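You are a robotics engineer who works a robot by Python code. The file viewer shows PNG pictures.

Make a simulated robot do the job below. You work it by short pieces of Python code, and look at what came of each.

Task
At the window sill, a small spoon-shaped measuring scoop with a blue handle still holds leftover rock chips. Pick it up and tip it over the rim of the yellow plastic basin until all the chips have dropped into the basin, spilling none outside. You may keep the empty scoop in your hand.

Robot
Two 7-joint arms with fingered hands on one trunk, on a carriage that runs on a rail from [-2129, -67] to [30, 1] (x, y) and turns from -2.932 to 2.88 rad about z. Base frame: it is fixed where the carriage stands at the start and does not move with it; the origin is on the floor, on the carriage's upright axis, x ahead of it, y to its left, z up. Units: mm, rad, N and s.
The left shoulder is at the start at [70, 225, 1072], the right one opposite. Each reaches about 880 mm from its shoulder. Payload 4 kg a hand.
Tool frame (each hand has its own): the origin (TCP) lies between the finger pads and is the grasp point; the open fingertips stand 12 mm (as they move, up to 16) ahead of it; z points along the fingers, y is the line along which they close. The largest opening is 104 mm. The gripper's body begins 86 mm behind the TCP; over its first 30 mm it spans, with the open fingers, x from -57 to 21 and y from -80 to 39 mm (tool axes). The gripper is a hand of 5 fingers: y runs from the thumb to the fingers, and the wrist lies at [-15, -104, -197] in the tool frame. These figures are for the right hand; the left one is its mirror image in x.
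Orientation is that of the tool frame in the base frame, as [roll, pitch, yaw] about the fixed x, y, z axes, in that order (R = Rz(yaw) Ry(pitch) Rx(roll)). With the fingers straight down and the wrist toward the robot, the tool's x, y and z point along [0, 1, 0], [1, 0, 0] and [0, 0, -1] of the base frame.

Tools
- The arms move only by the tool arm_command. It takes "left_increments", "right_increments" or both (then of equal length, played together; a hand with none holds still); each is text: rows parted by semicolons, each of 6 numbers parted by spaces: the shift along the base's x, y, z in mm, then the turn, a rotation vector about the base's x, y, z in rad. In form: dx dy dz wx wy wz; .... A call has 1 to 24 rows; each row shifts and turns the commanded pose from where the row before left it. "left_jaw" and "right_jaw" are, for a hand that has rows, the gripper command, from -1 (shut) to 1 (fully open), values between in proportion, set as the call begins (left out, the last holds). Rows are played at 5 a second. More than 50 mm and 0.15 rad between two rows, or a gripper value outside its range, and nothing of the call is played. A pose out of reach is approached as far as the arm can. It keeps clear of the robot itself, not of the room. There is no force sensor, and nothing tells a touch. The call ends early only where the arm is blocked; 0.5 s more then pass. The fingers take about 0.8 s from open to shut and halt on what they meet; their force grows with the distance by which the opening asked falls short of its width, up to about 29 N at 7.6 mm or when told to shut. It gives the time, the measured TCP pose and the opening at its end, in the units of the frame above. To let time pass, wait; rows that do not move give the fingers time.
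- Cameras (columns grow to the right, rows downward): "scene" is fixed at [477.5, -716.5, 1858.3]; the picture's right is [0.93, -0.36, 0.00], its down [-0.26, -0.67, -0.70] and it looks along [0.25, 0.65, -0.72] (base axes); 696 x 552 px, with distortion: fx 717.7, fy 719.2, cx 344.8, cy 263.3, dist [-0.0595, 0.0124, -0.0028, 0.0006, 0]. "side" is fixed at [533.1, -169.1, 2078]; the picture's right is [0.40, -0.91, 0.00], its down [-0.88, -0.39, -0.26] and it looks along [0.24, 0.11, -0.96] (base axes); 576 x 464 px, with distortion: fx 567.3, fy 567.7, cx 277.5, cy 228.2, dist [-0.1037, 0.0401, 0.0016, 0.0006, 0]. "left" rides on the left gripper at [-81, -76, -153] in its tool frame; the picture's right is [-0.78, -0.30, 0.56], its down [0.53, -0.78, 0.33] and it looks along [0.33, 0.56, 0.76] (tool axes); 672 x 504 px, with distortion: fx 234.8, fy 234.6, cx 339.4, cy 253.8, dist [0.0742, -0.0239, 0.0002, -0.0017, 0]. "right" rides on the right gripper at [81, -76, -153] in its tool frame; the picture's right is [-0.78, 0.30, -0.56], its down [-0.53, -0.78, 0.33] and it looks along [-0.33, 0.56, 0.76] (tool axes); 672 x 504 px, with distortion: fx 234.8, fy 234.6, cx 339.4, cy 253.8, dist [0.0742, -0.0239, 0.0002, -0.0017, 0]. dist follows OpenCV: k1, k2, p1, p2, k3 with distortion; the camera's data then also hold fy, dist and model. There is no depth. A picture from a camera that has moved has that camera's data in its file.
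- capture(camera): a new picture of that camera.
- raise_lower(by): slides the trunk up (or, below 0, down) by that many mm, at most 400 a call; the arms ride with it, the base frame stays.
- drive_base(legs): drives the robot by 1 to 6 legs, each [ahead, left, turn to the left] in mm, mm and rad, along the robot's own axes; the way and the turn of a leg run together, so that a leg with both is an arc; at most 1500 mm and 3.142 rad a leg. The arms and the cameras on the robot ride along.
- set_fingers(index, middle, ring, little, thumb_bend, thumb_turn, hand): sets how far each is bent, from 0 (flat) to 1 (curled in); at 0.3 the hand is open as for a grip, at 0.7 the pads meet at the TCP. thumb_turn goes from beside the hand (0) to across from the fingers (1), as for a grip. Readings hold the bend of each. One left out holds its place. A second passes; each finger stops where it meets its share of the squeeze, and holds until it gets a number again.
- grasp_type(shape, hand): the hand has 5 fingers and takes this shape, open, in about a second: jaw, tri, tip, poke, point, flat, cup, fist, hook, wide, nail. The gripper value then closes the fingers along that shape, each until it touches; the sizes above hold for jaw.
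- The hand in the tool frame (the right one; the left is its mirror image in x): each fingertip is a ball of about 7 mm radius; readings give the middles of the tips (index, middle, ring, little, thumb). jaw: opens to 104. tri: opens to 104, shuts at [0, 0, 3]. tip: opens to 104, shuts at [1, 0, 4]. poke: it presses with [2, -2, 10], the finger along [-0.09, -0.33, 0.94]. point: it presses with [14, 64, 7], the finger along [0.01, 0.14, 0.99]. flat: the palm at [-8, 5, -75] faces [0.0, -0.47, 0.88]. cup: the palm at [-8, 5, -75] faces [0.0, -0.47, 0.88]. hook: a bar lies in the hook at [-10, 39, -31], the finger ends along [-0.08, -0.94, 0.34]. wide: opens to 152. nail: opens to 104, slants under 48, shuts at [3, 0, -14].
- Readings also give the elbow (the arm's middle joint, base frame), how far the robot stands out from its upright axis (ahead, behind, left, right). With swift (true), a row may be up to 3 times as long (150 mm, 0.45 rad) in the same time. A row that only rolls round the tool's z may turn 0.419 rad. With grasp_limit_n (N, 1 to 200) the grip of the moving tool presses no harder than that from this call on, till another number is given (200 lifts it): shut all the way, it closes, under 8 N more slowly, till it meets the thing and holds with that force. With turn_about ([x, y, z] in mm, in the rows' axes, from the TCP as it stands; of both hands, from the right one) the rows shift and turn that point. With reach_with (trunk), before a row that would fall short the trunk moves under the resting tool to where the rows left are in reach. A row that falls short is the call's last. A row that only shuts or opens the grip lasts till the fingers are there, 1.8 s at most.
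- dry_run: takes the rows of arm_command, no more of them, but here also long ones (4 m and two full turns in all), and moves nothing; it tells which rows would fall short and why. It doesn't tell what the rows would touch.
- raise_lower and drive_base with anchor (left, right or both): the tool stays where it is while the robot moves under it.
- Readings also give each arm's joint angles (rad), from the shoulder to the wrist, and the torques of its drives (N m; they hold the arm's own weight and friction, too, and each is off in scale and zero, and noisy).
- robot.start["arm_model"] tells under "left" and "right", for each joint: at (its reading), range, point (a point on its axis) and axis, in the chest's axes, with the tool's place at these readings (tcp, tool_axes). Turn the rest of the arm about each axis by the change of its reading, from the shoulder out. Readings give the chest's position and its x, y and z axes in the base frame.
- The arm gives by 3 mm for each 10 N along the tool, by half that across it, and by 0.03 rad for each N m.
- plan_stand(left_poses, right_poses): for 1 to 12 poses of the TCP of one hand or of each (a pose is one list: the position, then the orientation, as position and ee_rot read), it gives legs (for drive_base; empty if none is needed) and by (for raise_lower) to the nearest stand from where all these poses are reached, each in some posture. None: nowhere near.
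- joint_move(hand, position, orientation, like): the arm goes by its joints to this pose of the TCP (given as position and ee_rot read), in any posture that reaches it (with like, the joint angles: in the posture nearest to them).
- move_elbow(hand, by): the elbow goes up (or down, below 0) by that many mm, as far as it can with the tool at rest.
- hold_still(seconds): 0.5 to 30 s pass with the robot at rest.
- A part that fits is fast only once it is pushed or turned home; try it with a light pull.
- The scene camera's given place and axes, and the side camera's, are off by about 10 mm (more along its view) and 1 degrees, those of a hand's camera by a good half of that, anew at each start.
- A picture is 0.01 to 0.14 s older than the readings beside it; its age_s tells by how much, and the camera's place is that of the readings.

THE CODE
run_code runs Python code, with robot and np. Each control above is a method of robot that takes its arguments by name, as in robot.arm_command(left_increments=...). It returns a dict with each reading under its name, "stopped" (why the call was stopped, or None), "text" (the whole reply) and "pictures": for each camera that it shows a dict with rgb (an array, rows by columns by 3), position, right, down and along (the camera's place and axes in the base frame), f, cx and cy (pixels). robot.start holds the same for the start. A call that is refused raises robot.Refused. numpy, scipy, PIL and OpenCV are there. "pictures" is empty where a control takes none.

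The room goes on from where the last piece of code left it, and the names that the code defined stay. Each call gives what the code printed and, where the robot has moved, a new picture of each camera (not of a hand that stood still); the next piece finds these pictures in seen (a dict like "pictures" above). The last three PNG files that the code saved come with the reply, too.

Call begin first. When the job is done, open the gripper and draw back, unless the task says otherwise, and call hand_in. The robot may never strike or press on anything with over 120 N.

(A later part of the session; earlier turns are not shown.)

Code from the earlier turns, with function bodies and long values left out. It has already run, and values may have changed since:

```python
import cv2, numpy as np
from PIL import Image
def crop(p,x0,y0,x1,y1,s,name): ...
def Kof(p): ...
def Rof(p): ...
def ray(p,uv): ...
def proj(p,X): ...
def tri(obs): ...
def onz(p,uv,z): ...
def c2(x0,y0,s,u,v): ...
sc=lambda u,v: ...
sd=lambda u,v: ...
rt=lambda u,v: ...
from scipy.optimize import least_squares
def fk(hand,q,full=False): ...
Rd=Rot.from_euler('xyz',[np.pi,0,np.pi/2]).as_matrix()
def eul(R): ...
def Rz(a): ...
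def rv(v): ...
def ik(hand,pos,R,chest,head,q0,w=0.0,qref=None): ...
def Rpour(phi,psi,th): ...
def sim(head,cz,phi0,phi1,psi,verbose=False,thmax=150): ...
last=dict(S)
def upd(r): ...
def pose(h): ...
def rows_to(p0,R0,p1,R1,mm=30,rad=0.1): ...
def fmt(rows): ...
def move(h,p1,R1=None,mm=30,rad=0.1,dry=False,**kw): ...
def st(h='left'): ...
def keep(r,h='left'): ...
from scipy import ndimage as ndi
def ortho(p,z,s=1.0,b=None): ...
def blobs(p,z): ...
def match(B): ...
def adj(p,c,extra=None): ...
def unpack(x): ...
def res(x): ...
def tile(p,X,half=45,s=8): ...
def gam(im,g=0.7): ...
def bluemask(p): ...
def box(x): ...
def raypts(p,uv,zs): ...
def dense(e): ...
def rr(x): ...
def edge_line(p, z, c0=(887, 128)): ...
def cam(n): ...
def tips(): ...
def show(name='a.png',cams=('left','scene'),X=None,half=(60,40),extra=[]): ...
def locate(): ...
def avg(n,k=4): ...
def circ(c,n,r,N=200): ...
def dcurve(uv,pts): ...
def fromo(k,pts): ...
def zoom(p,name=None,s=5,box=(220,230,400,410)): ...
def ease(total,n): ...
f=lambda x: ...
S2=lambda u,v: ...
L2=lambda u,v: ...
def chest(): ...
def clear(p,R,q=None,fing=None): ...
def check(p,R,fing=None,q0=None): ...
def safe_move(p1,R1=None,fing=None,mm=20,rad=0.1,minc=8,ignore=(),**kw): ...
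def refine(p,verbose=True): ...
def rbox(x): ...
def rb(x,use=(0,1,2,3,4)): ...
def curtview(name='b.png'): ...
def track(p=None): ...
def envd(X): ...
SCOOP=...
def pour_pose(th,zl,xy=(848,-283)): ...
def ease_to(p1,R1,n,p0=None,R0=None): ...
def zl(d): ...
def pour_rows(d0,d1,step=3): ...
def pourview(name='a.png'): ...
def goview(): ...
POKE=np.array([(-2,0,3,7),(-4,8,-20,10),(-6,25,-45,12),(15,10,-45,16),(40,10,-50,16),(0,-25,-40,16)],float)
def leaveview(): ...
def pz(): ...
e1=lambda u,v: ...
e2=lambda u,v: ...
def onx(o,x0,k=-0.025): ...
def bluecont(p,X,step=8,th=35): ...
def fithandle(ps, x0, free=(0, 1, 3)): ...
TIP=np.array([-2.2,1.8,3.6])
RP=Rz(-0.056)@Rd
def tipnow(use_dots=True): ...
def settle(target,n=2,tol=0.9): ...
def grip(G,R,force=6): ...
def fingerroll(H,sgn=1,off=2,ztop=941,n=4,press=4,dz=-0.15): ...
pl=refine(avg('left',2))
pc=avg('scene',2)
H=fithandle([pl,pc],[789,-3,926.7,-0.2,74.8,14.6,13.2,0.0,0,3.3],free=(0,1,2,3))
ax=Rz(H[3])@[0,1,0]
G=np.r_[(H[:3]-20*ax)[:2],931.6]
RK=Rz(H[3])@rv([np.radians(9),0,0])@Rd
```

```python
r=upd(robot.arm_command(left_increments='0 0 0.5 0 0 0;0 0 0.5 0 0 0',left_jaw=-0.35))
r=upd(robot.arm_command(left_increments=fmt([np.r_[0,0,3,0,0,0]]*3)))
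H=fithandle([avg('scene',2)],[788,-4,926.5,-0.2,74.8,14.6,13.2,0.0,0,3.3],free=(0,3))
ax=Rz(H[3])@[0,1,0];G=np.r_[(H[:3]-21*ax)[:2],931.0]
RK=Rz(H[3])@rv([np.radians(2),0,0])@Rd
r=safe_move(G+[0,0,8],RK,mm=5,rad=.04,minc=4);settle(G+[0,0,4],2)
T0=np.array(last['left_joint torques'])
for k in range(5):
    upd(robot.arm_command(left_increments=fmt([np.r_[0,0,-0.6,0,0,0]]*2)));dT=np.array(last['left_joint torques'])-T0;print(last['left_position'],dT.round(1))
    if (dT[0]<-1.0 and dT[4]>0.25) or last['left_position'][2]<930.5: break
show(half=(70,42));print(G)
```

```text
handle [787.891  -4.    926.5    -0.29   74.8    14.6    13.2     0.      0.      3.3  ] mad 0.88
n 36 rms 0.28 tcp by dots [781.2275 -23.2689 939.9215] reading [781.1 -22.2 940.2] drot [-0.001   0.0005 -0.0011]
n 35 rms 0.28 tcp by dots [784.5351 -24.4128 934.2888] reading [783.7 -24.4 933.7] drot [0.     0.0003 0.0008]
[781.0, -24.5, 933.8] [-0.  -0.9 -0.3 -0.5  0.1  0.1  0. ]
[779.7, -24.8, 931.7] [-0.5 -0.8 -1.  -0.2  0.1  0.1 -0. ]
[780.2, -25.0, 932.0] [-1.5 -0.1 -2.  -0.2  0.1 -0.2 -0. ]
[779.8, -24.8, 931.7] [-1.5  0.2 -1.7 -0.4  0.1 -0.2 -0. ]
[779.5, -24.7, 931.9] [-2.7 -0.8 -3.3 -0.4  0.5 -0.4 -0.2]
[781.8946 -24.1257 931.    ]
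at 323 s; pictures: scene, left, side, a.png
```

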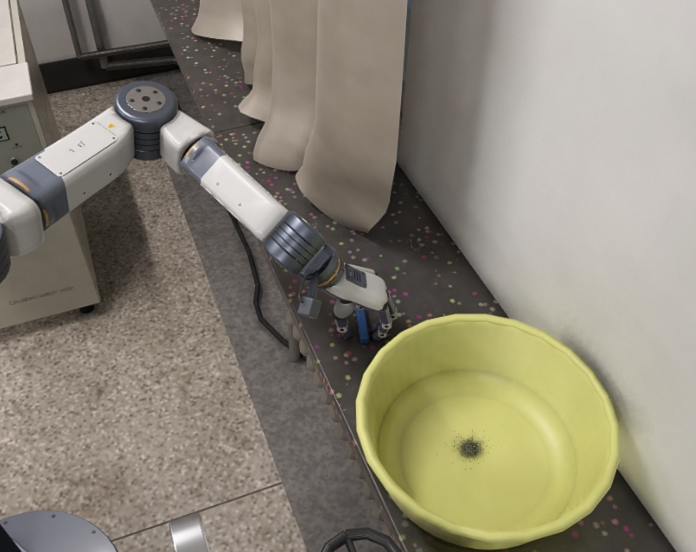

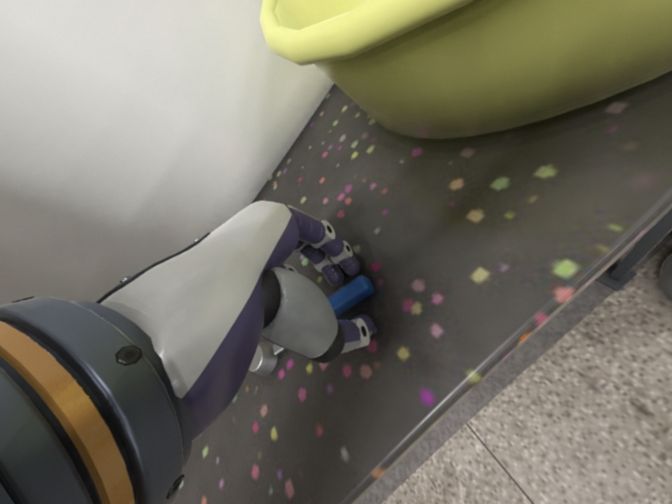

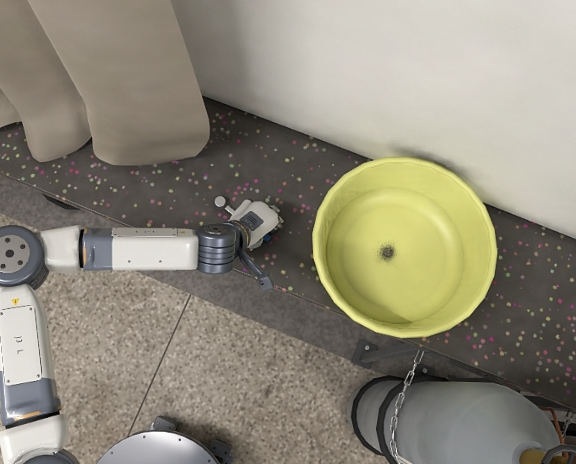

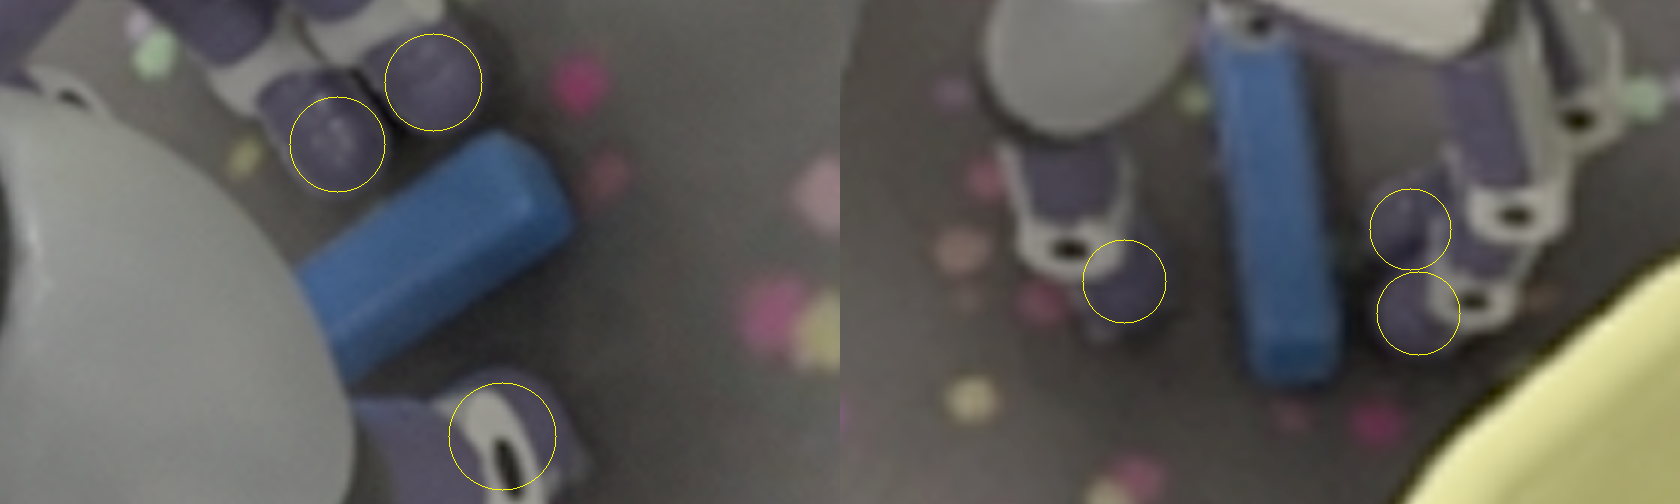

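```python
r=upd(robot.arm_command(left_increments='0.8 0 1.2 0 0 0;0.8 0 1.2 0 0 0;0.8 0 1 0 0 0'));print(last['left_position'],(last['left_joint torques']-T0).round(1))
def closeon(force=6):
    upd(robot.arm_command(left_increments='0 0 0 0 0 0',left_jaw=-0.55,grasp_limit_n=4))
    upd(robot.arm_command(left_increments='0 0 0 0 0 0',left_jaw=-1,grasp_limit_n=4));upd(robot.hold_still(seconds=1))
    upd(robot.arm_command(left_increments='0 0 0 0 0 0;0 0 0 0 0 0',left_jaw=-1,grasp_limit_n=force));upd(robot.hold_still(seconds=1))
    print('grip',last['left_position'],last['left_grip_width'],last['left_fingertips'])
closeon(6);a=cam('left');pa=pose('left');sa=cam('side')
r=upd(robot.arm_command(left_increments=fmt([np.r_[0,0,2,0,0,0]]*6)));r=upd(robot.hold_still(seconds=4));st()
b=cam('left');Image.fromarray(np.hstack([zoom(a),zoom(b)])).save('a.png')
```

```text
[782.3, -24.3, 932.0] [-0.4 -0.8 -0.8 -0.8  0.2 -0.  -0.1]
grip [781.6, -24.1, 932.0] 6.5 [[-9.0, 11.5, 4.3], [8.0, 11.0, 5.3], [25.7, -5.6, -65.0], [36.9, -6.0, -69.9], [0.1, -12.9, 3.7]]
left position [784.7, -24.5, 943.9]
left ee_rot [3.14, -0.037, 1.284]
left grip_width 6.8
left joint angles [1.299, 1.663, -1.492, 1.798, 0.983, -0.995, 1.011]
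left elbow [523.3, 279.5, 1204.4]
chest [28.8, 1.4, 1199.1] [28.5, -0.5, -0.951] t 334.0
at 334 s; pictures: scene, left, side, a.png
```

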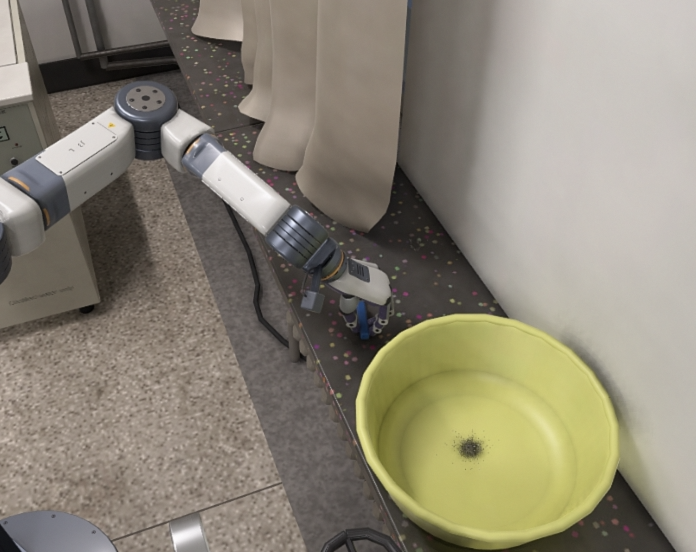

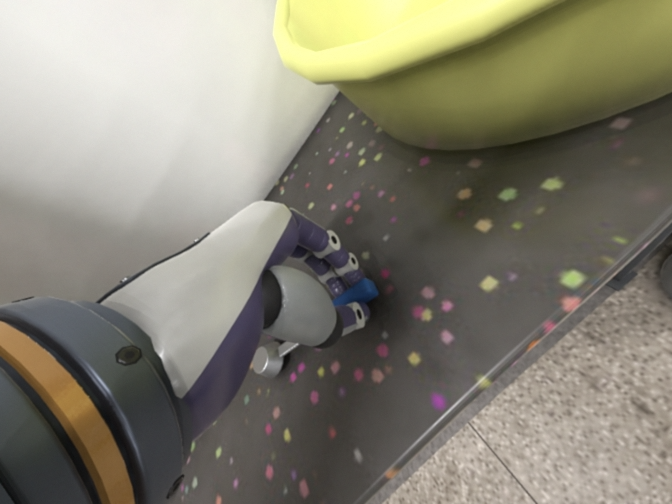

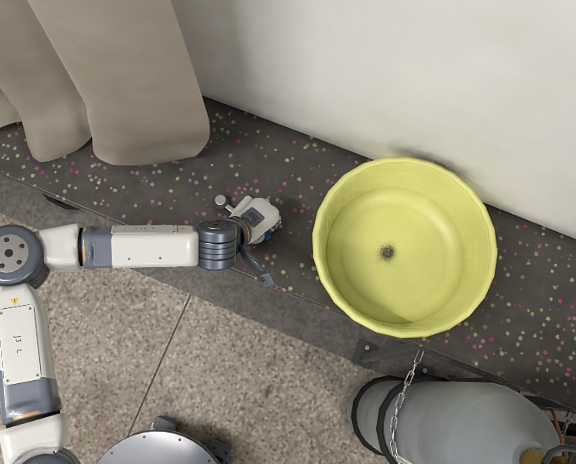

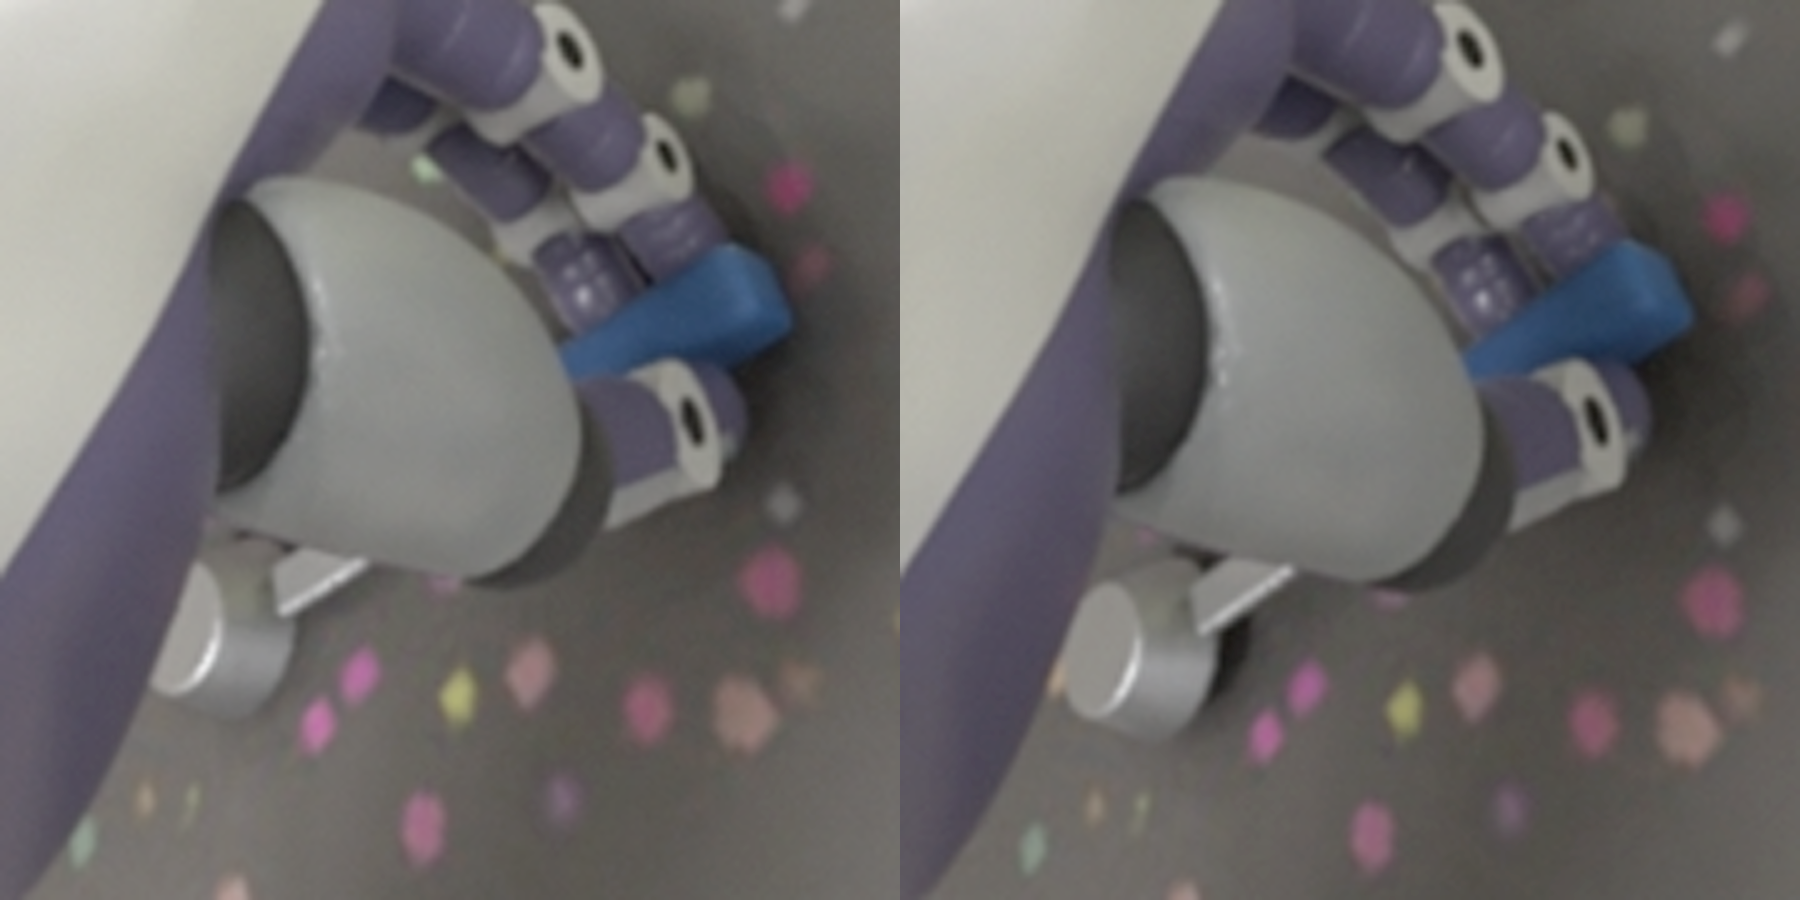

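```python
pl=refine(avg('left',3));ps=avg('side',3)
zz=lambda u,v:c2(220,230,5,u-900,v)
base=np.array([zz(*a) for a in [(1112,581),(1135,603),(1143,648),(1131,695),(1102,718),(1075,708),(1063,665),(1080,605)]])
rimp=np.array([zz(*a) for a in [(1155,738),(1185,727),(1205,698),(1215,660),(1175,559)]])
def f(x,rb_=11.5,hh=16):
    n=np.array([x[3],x[4],1.]);n/=np.linalg.norm(n)
    pp,R=pose('left')
    return np.r_[dcurve(proj(pl,circ(x[:3]+n*x[6],n,x[5])),base),dcurve(proj(pl,circ(x[:3],n,16.5)),rimp),(np.linalg.norm(x[:3]-pp)-114)*.2,(x[6]-16)*.2]
s=least_squares(f,[815,85,925,0,0.05,11.5,16]);print(s.x,np.std(s.fun))
pp,R=pose('left');CT=R.T@(s.x[:3]-pp);print('cup in tool',CT,R.T@np.array([s.x[3],s.x[4],1]))
im,(x0,y0,sc_)=tile(ps,s.x[:3],20,20);im=gam(im).copy()
n=np.array([s.x[3],s.x[4],1.])
for Y in np.r_[circ(s.x[:3],n,16.5,24),circ(s.x[:3]+n*s.x[6],n,s.x[5],24)]:
    u,v=(proj(ps,Y)[0]-[x0,y0])*sc_+(sc_-1)/2;cv2.circle(im,(int(u),int(v)),2,(255,0,0),-1)
Image.fromarray(im).save('a.png')
```

```text
refine 37 0.1 [ 0.2532 -0.0058 -0.2862  0.0002  0.0003  0.    ]
[813.81    87.0562 925.641   -0.0363   0.0291  11.7094  13.6695] 0.3348493814809038
cup in tool [114.4801  -3.6719  22.5034] [ 0.0546 -0.0415 -0.9987]
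at 334 s; pictures: a.png
```

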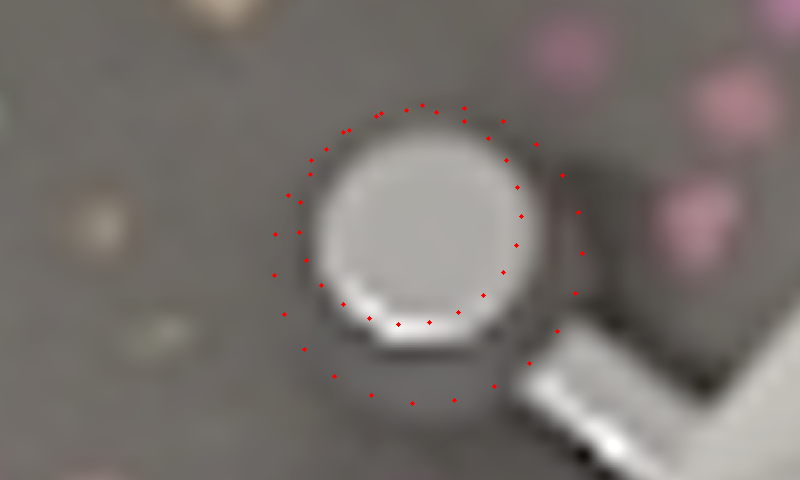

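```python
CT=np.array([112,-3.5,22.])
def rakeR(yaw,roll=0.035,lean=0.037): return Rz(yaw)@rv([lean,0,0])@rv([0,roll,0])@Rd
def raketcp(c,R,z):
    p=np.array([c[0],c[1],0.])-R@CT;p[2]=z;return p
FG=SCOOP[5:]
for yaw in (-0.2,-0.1,0,0.1):
    R=rakeR(yaw);p=raketcp([968,158],R,946);print(yaw,p,check(p,R,FG)[1:])
R=rakeR(-0.08)
r=safe_move(raketcp([880,90],R,948),R,FG,mm=10,rad=.04)
r=safe_move(raketcp([962,100],R,948),R,FG,mm=10);print(last['left_grip_width'])
Image.fromarray(zoom(cam('left'))).save('a.png');st()
```

```text
-0.2 [949.7862  46.6671 946.    ] (np.float64(0.0), {'sill': 13.0, 'wall': 23.0, 'curt': -0.0, 'basin': 83.0, 'cyl': 442.0, 'reg': 544.0})
-0.1 [960.9919  45.405  946.    ] (np.float64(0.0), {'sill': 13.0, 'wall': 16.0, 'curt': 5.0, 'basin': 76.0, 'cyl': 443.0, 'reg': 549.0})
0 [972.2677  45.2679 946.    ] (np.float64(0.0), {'sill': 13.0, 'wall': 5.0, 'curt': 12.0, 'basin': 72.0, 'cyl': 447.0, 'reg': 543.0})
0.1 [983.5008  46.2571 946.    ] (np.float64(0.0), {'sill': 13.0, 'wall': -7.0, 'curt': 20.0, 'basin': 71.0, 'cyl': 453.0, 'reg': 524.0})
6.3
left position [958.0, -13.9, 947.8]
left ee_rot [-3.108, -0.04, 1.487]
left grip_width 6.3
left joint angles [1.375, 1.248, -1.478, 0.871, 1.208, -0.949, 0.616]
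left elbow [583.0, 154.4, 1183.4]
chest [29.2, 0.0, 1207.0] [28.5, -0.5, -0.951] t 338.7
at 339 s; pictures: scene, left, side, a.png
```

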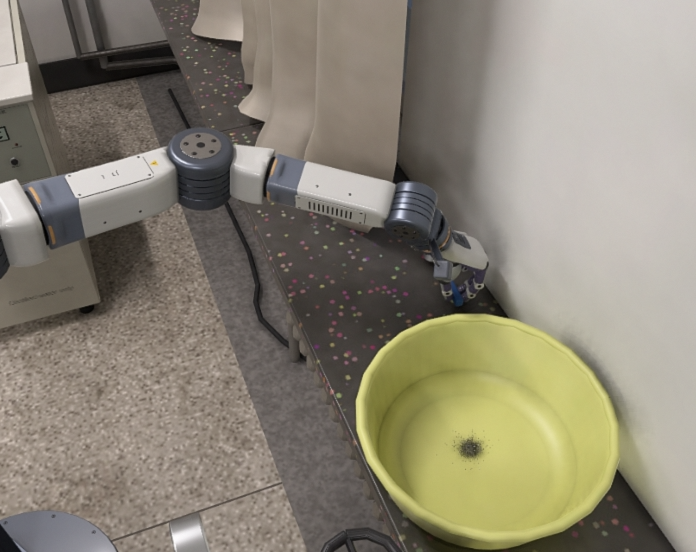

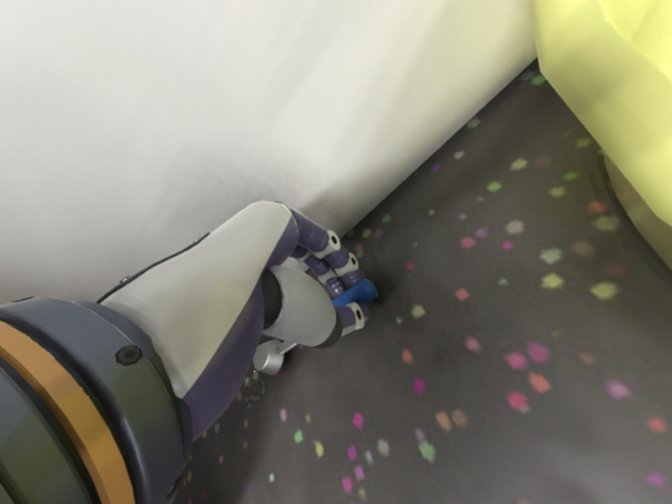

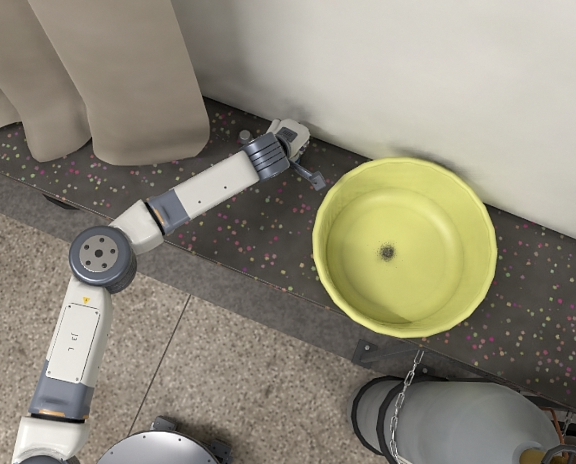

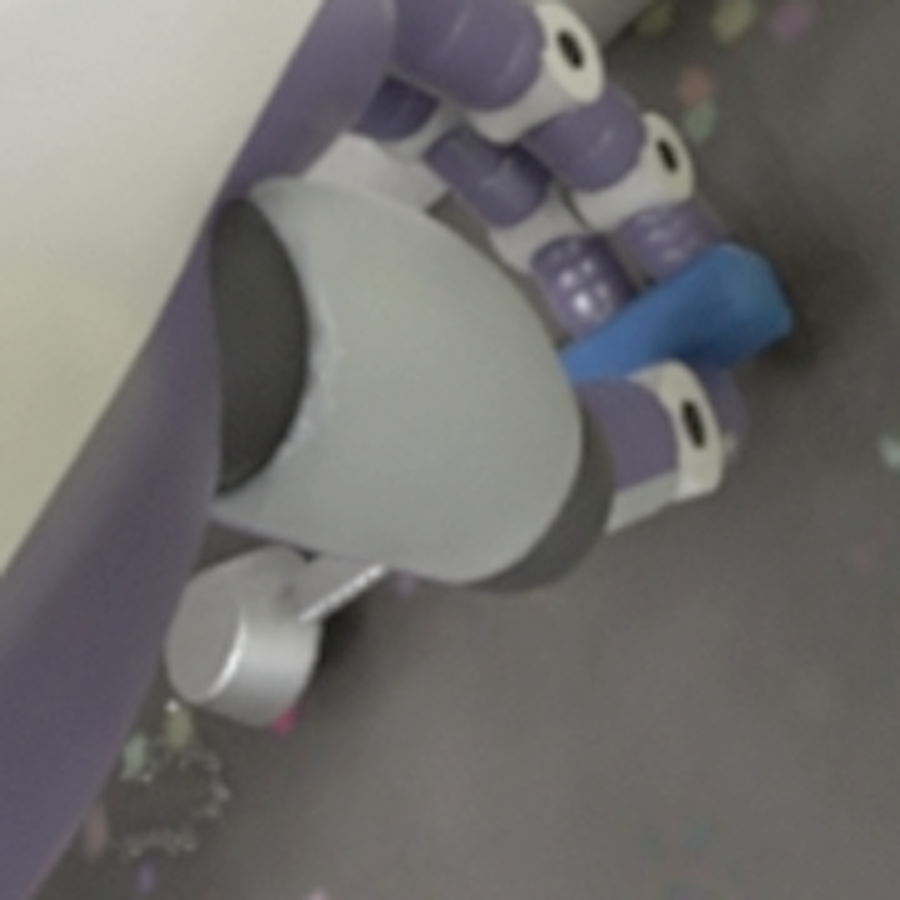

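```python
def edgefit(x0,ps,verbose=True):
    # cup: rim centre, normal; base radius 11.7 at 14.5 above the rim
    Gs=[]
    for p in ps:
        g=np.log(p['rgb'].astype(np.float32).mean(2)+10);g=ndi.gaussian_filter(g,0.5);Gs.append(g)
    def geo(x):
        n=np.array([x[3],x[4],1.]);n/=np.linalg.norm(n);return circ(x[:3]+n*14.5,n,11.7,60),circ(x[:3],n,16.5,60)
    return geo
def cupfit(base,rimp,pl,ps,sidec,x0):
    pp,R=pose('left')
    def f(x):
        n=np.array([x[3],x[4],1.]);n/=np.linalg.norm(n)
        return np.r_[dcurve(proj(pl,circ(x[:3]+n*14.2,n,11.7)),base),dcurve(proj(pl,circ(x[:3],n,16.5)),rimp),(np.linalg.norm(x[:3]-pp)-115)*.2,(proj(ps,x[:3]+n*14.2)[0]-sidec)*1.5]
    s=least_squares(f,x0);print(s.x,np.std(s.fun),'in tool',R.T@(s.x[:3]-pp),R.T@np.array([s.x[3],s.x[4],1]));return s.x
pl=refine(avg('left',3));ps=avg('side',3)
zz=lambda u,v:c2(220,230,5,u,v)
im,(x0,y0,sc_)=tile(ps,[962,100,943],20,20);Image.fromarray(gam(im)).save('a.png')
zoom(pl,'b.png',s=14,box=(240,325,305,390));print(x0,y0)
```

```text
refine 23 0.21 [-0.8238 -0.2762 -0.556  -0.0015 -0.0015 -0.0008]
223 123
at 339 s; pictures: a.png, b.png
```

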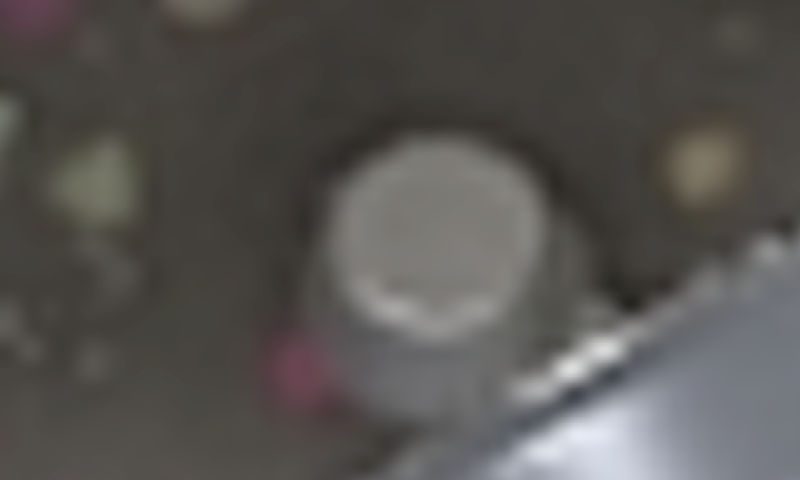

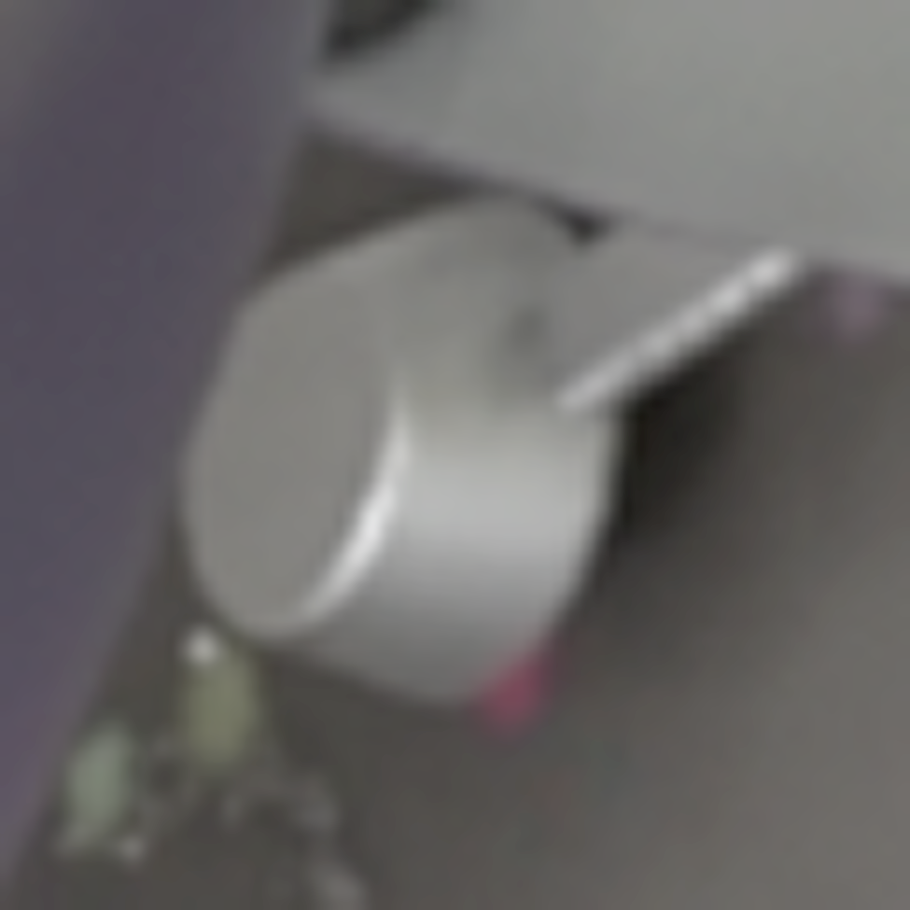

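```python
z14=lambda u,v:c2(240,325,14,u,v)
base=np.array([z14(*a) for a in [(320,255),(380,295),(405,400),(385,515),(335,605),(270,640),(210,600),(183,490),(235,325)]])
rimp=np.array([z14(*a) for a in [(445,706),(560,625),(600,530),(620,420),(560,225),(505,198)]])
X=cupfit(base,rimp,pl,ps,np.array(c2(223,123,20,438,235)),[962,100,928,0,0.05])
```

```text
[964.7992  99.2079 931.2514   0.0472   0.0117] 0.1914237720116497 in tool [112.5277  -1.9826  21.1439] [ 0.0555  0.0124 -0.9996]
at 339 s; pictures: none, as the robot has not moved
```

```python
CT=np.array([112.5,-2,21.1])
R=rakeR(-0.075,roll=0.025)
p=raketcp([966.5,153],R,947);print(check(p,R,FG)[1:])
r=safe_move(p,R,FG,mm=6,minc=5);settle(p,1)
p=raketcp([966.5,153],R,936.5);r=move('left',p,R,mm=2);st();t=locate();print('cup',t+pose('left')[1]@CT,last['left_joint torques'])
zoom(cam('left'),'a.png');curtview()
```

```text
(np.float64(0.0), {'sill': 14.0, 'wall': 17.0, 'curt': 13.0, 'basin': 71.0, 'cyl': 436.0, 'reg': 544.0})
n 26 rms 0.49 tcp by dots [961.6983  43.1336 945.5127] reading [961.4  43.  945.8] drot [-0.0015  0.0023 -0.0015]
left position [961.1, 40.7, 936.8]
left ee_rot [-3.122, -0.038, 1.498]
left grip_width 6.6
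left joint angles [1.304, 1.337, -1.459, 0.885, 1.264, -0.876, 0.557]
left elbow [573.2, 185.9, 1183.9]
chest [29.1, 0.2, 1207.0] [28.5, -0.5, -0.951] t 344.0
n 25 rms 0.19 tcp by dots [961.214   41.3347 936.7437] reading [961.1  40.7 936.8] drot [-0.0016  0.0003  0.0012]
cup [967.042  154.429  919.9761] [10.58, 4.03, 6.09, 0.12, -0.36, 0.81, 0.25]
at 345 s; pictures: scene, left, side, a.png, b.png
```

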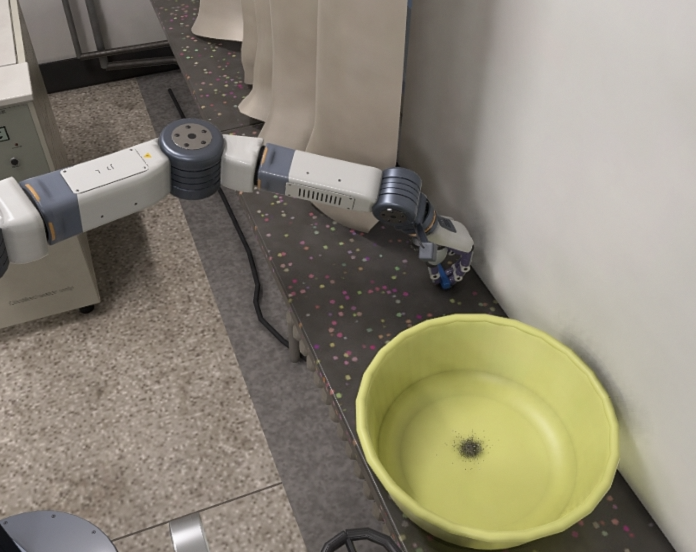

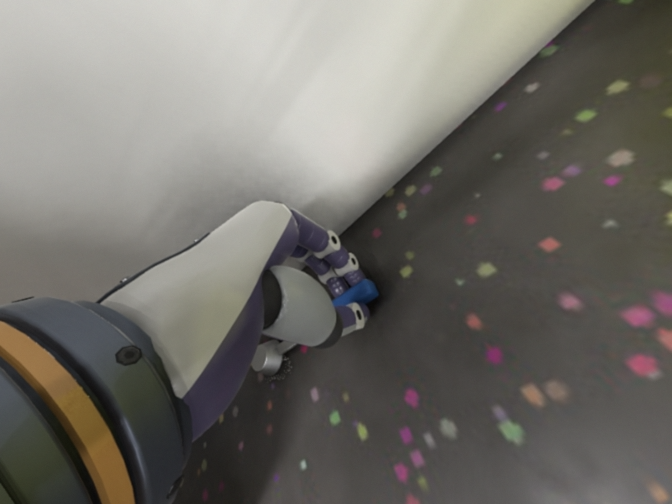

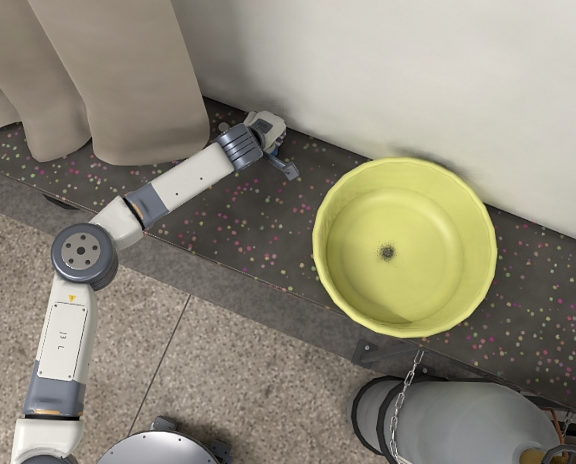

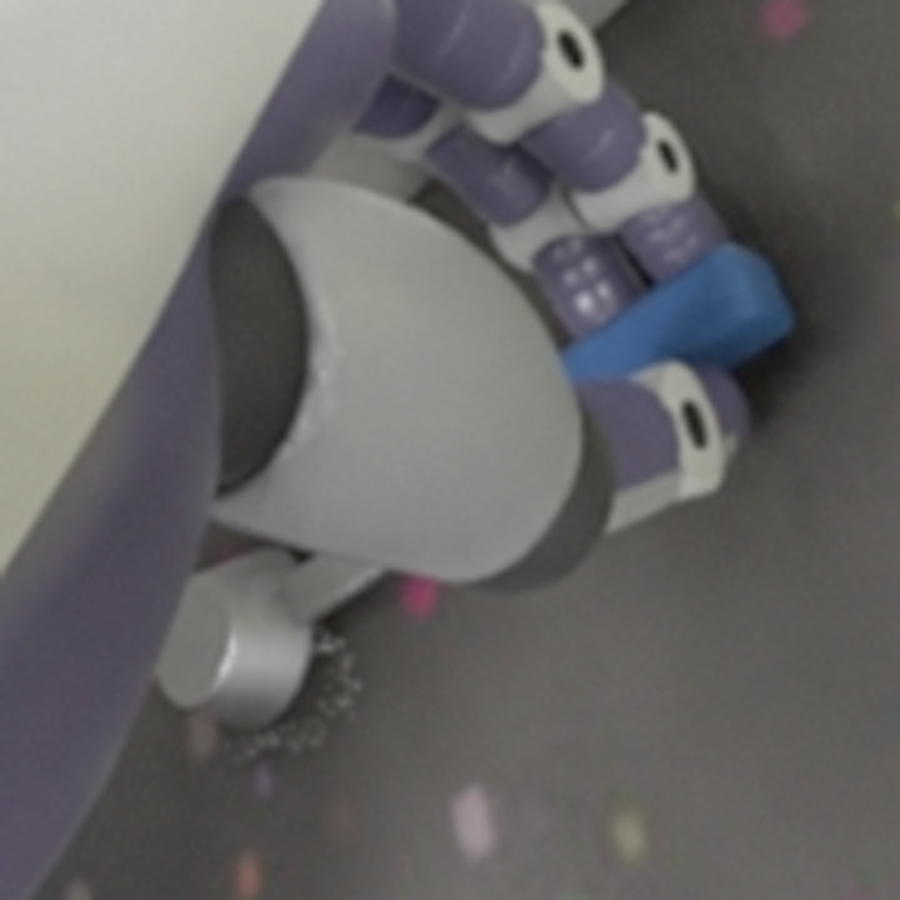

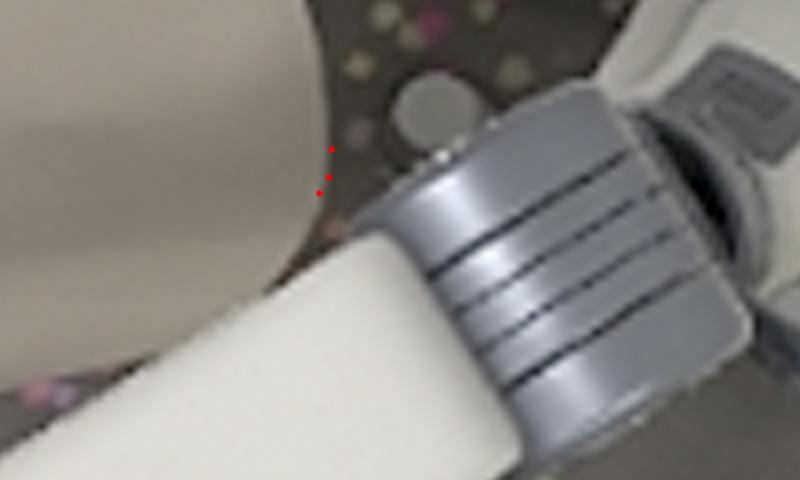

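```python
def cuppose(c,yaw,lean,roll,dz=0):
    R=rakeR(yaw,roll,lean);p=np.array([c[0],c[1],0.])-R@CT
    tip=CT+[16,0,-0.9];p[2]=919.8+dz-(R@tip)[2];return p,R
def path(poses,mm=2.0,rad=0.015):
    p0,R0=pose('left');rows=[]
    for p,R in poses: rows+=rows_to(p0,R0,p,R,mm,rad);p0,R0=p,R
    for i in range(0,len(rows),24):
        r=upd(robot.arm_command(left_increments=fmt(rows[i:i+24])))
        if r['stopped']: break
print(cuppose([967,154],-0.075,0.037,0.025)[0])
path([cuppose([965,150],-0.075,0.0,0.025),cuppose([962,145],-0.075,-0.015,0.025),cuppose([952,127],-0.075,-0.015,0.025)]);st()
a=zoom(cam('left'))
path([cuppose([944,105],-0.075,-0.015,0.015)]);st()
Image.fromarray(np.hstack([a,zoom(avg('left',3))])).save('a.png')
```

```text
[961.0376  40.9275 935.1765]
left position [945.7, 13.1, 941.3]
left ee_rot [-3.112, 0.018, 1.495]
left grip_width 6.6
left joint angles [1.302, 1.356, -1.438, 0.979, 1.255, -0.895, 0.641]
left elbow [571.5, 189.7, 1188.1]
chest [29.1, 0.2, 1207.0] [28.5, -0.5, -0.951] t 348.8
left position [938.6, -5.3, 941.4]
left ee_rot [-3.13, 0.017, 1.495]
left grip_width 5.3
left joint angles [1.3, 1.354, -1.438, 1.044, 1.187, -0.904, 0.731]
left elbow [571.5, 189.7, 1188.1]
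chest [29.0, 0.2, 1207.0] [28.5, -0.5, -0.951] t 351.3
at 351 s; pictures: scene, left, side, a.png
```

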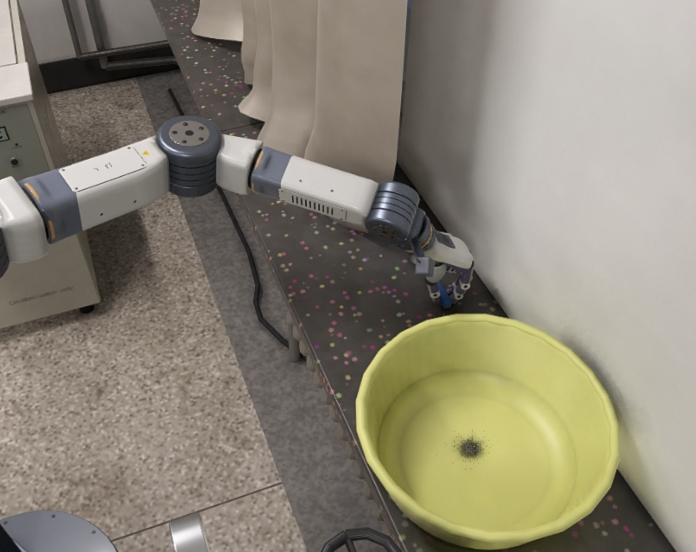

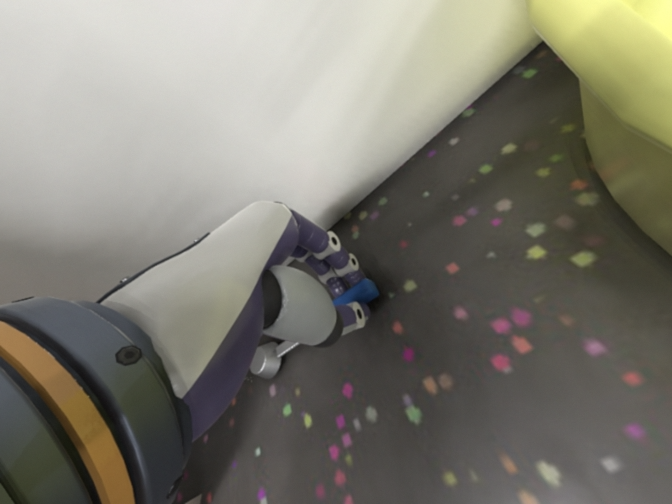

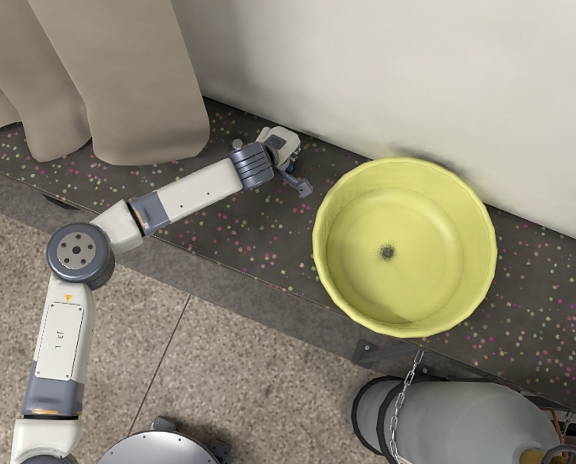

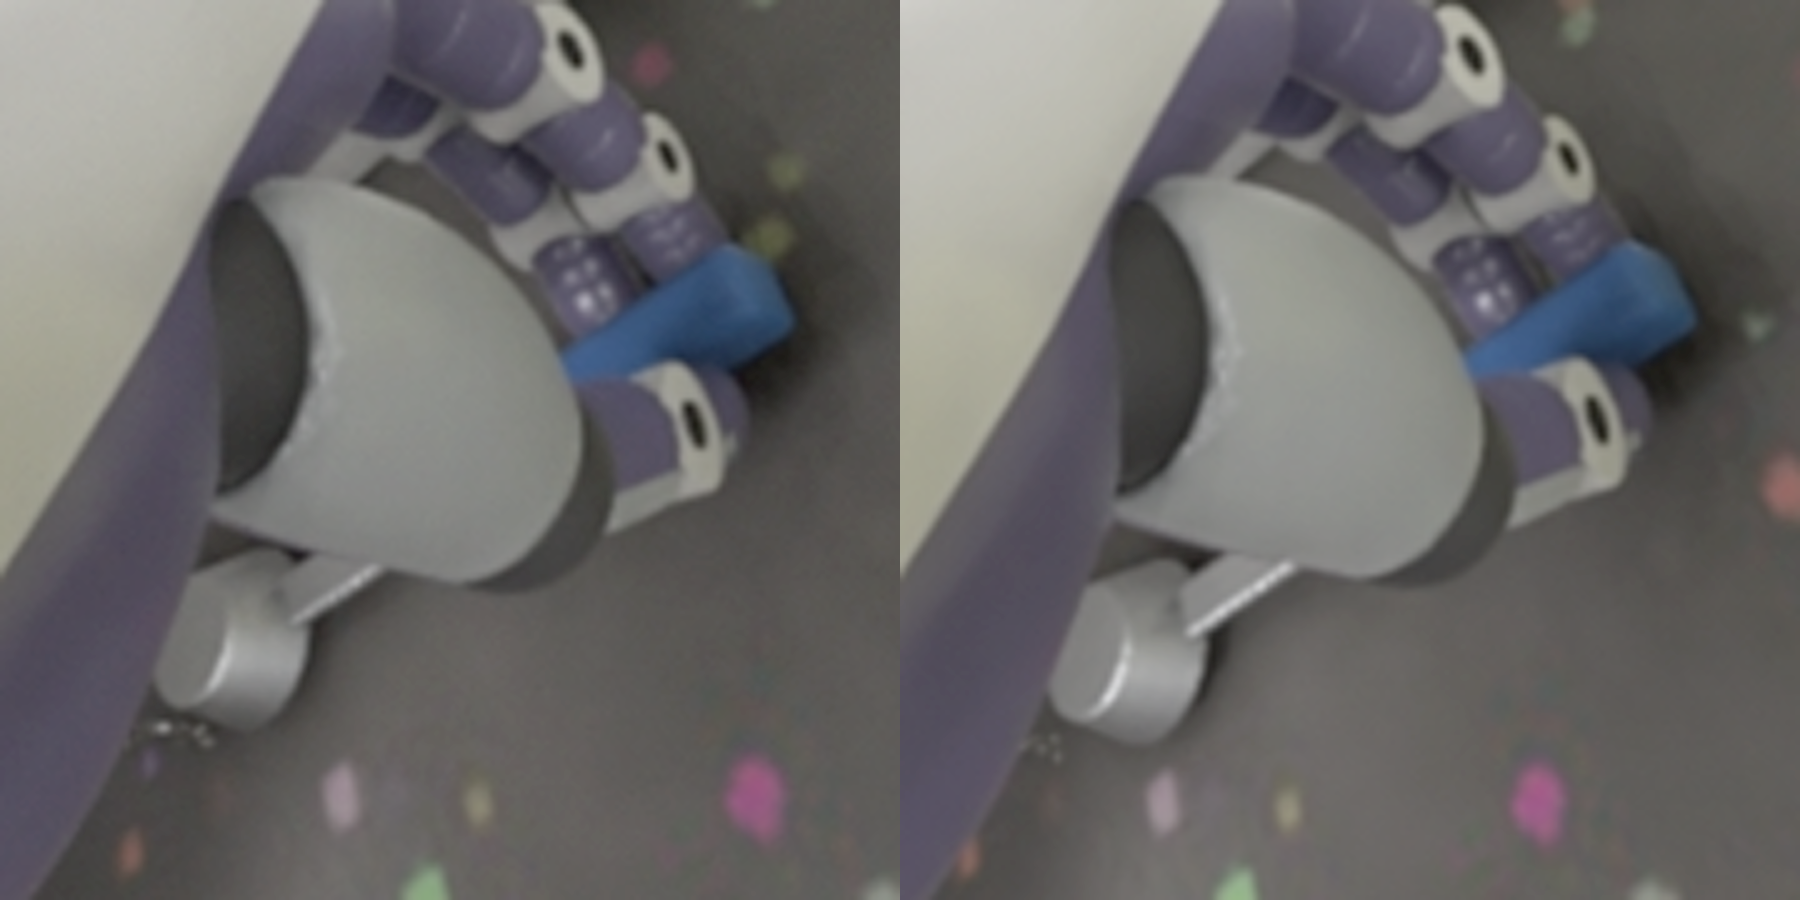

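```python
path([cuppose([945,107],-0.075,-0.015,0.015,dz=4),cuppose([945,107],-0.075,0.037,0.015,dz=9)],mm=3)
path([cuppose([972,145],-0.075,0.037,0.015,dz=9)],mm=6);st()
pl=refine(avg('left',5))
SB3=(900,1000,85,185)
Image.fromarray(np.hstack([gam(ortho(pl,921,9,SB3),.6),zoom(pl)])).save('a.png')
```

```text
left position [966.1, 31.3, 943.1]
left ee_rot [-3.124, -0.033, 1.498]
left grip_width 5.3
left joint angles [1.295, 1.309, -1.405, 0.852, 1.244, -0.899, 0.539]
left elbow [574.8, 179.7, 1183.8]
chest [29.0, 0.2, 1207.0] [28.5, -0.5, -0.951] t 355.1
refine 26 0.51 [ 0.8374 -0.5459  1.2017 -0.0016  0.0008 -0.0003]
at 355 s; pictures: scene, left, side, a.png
```

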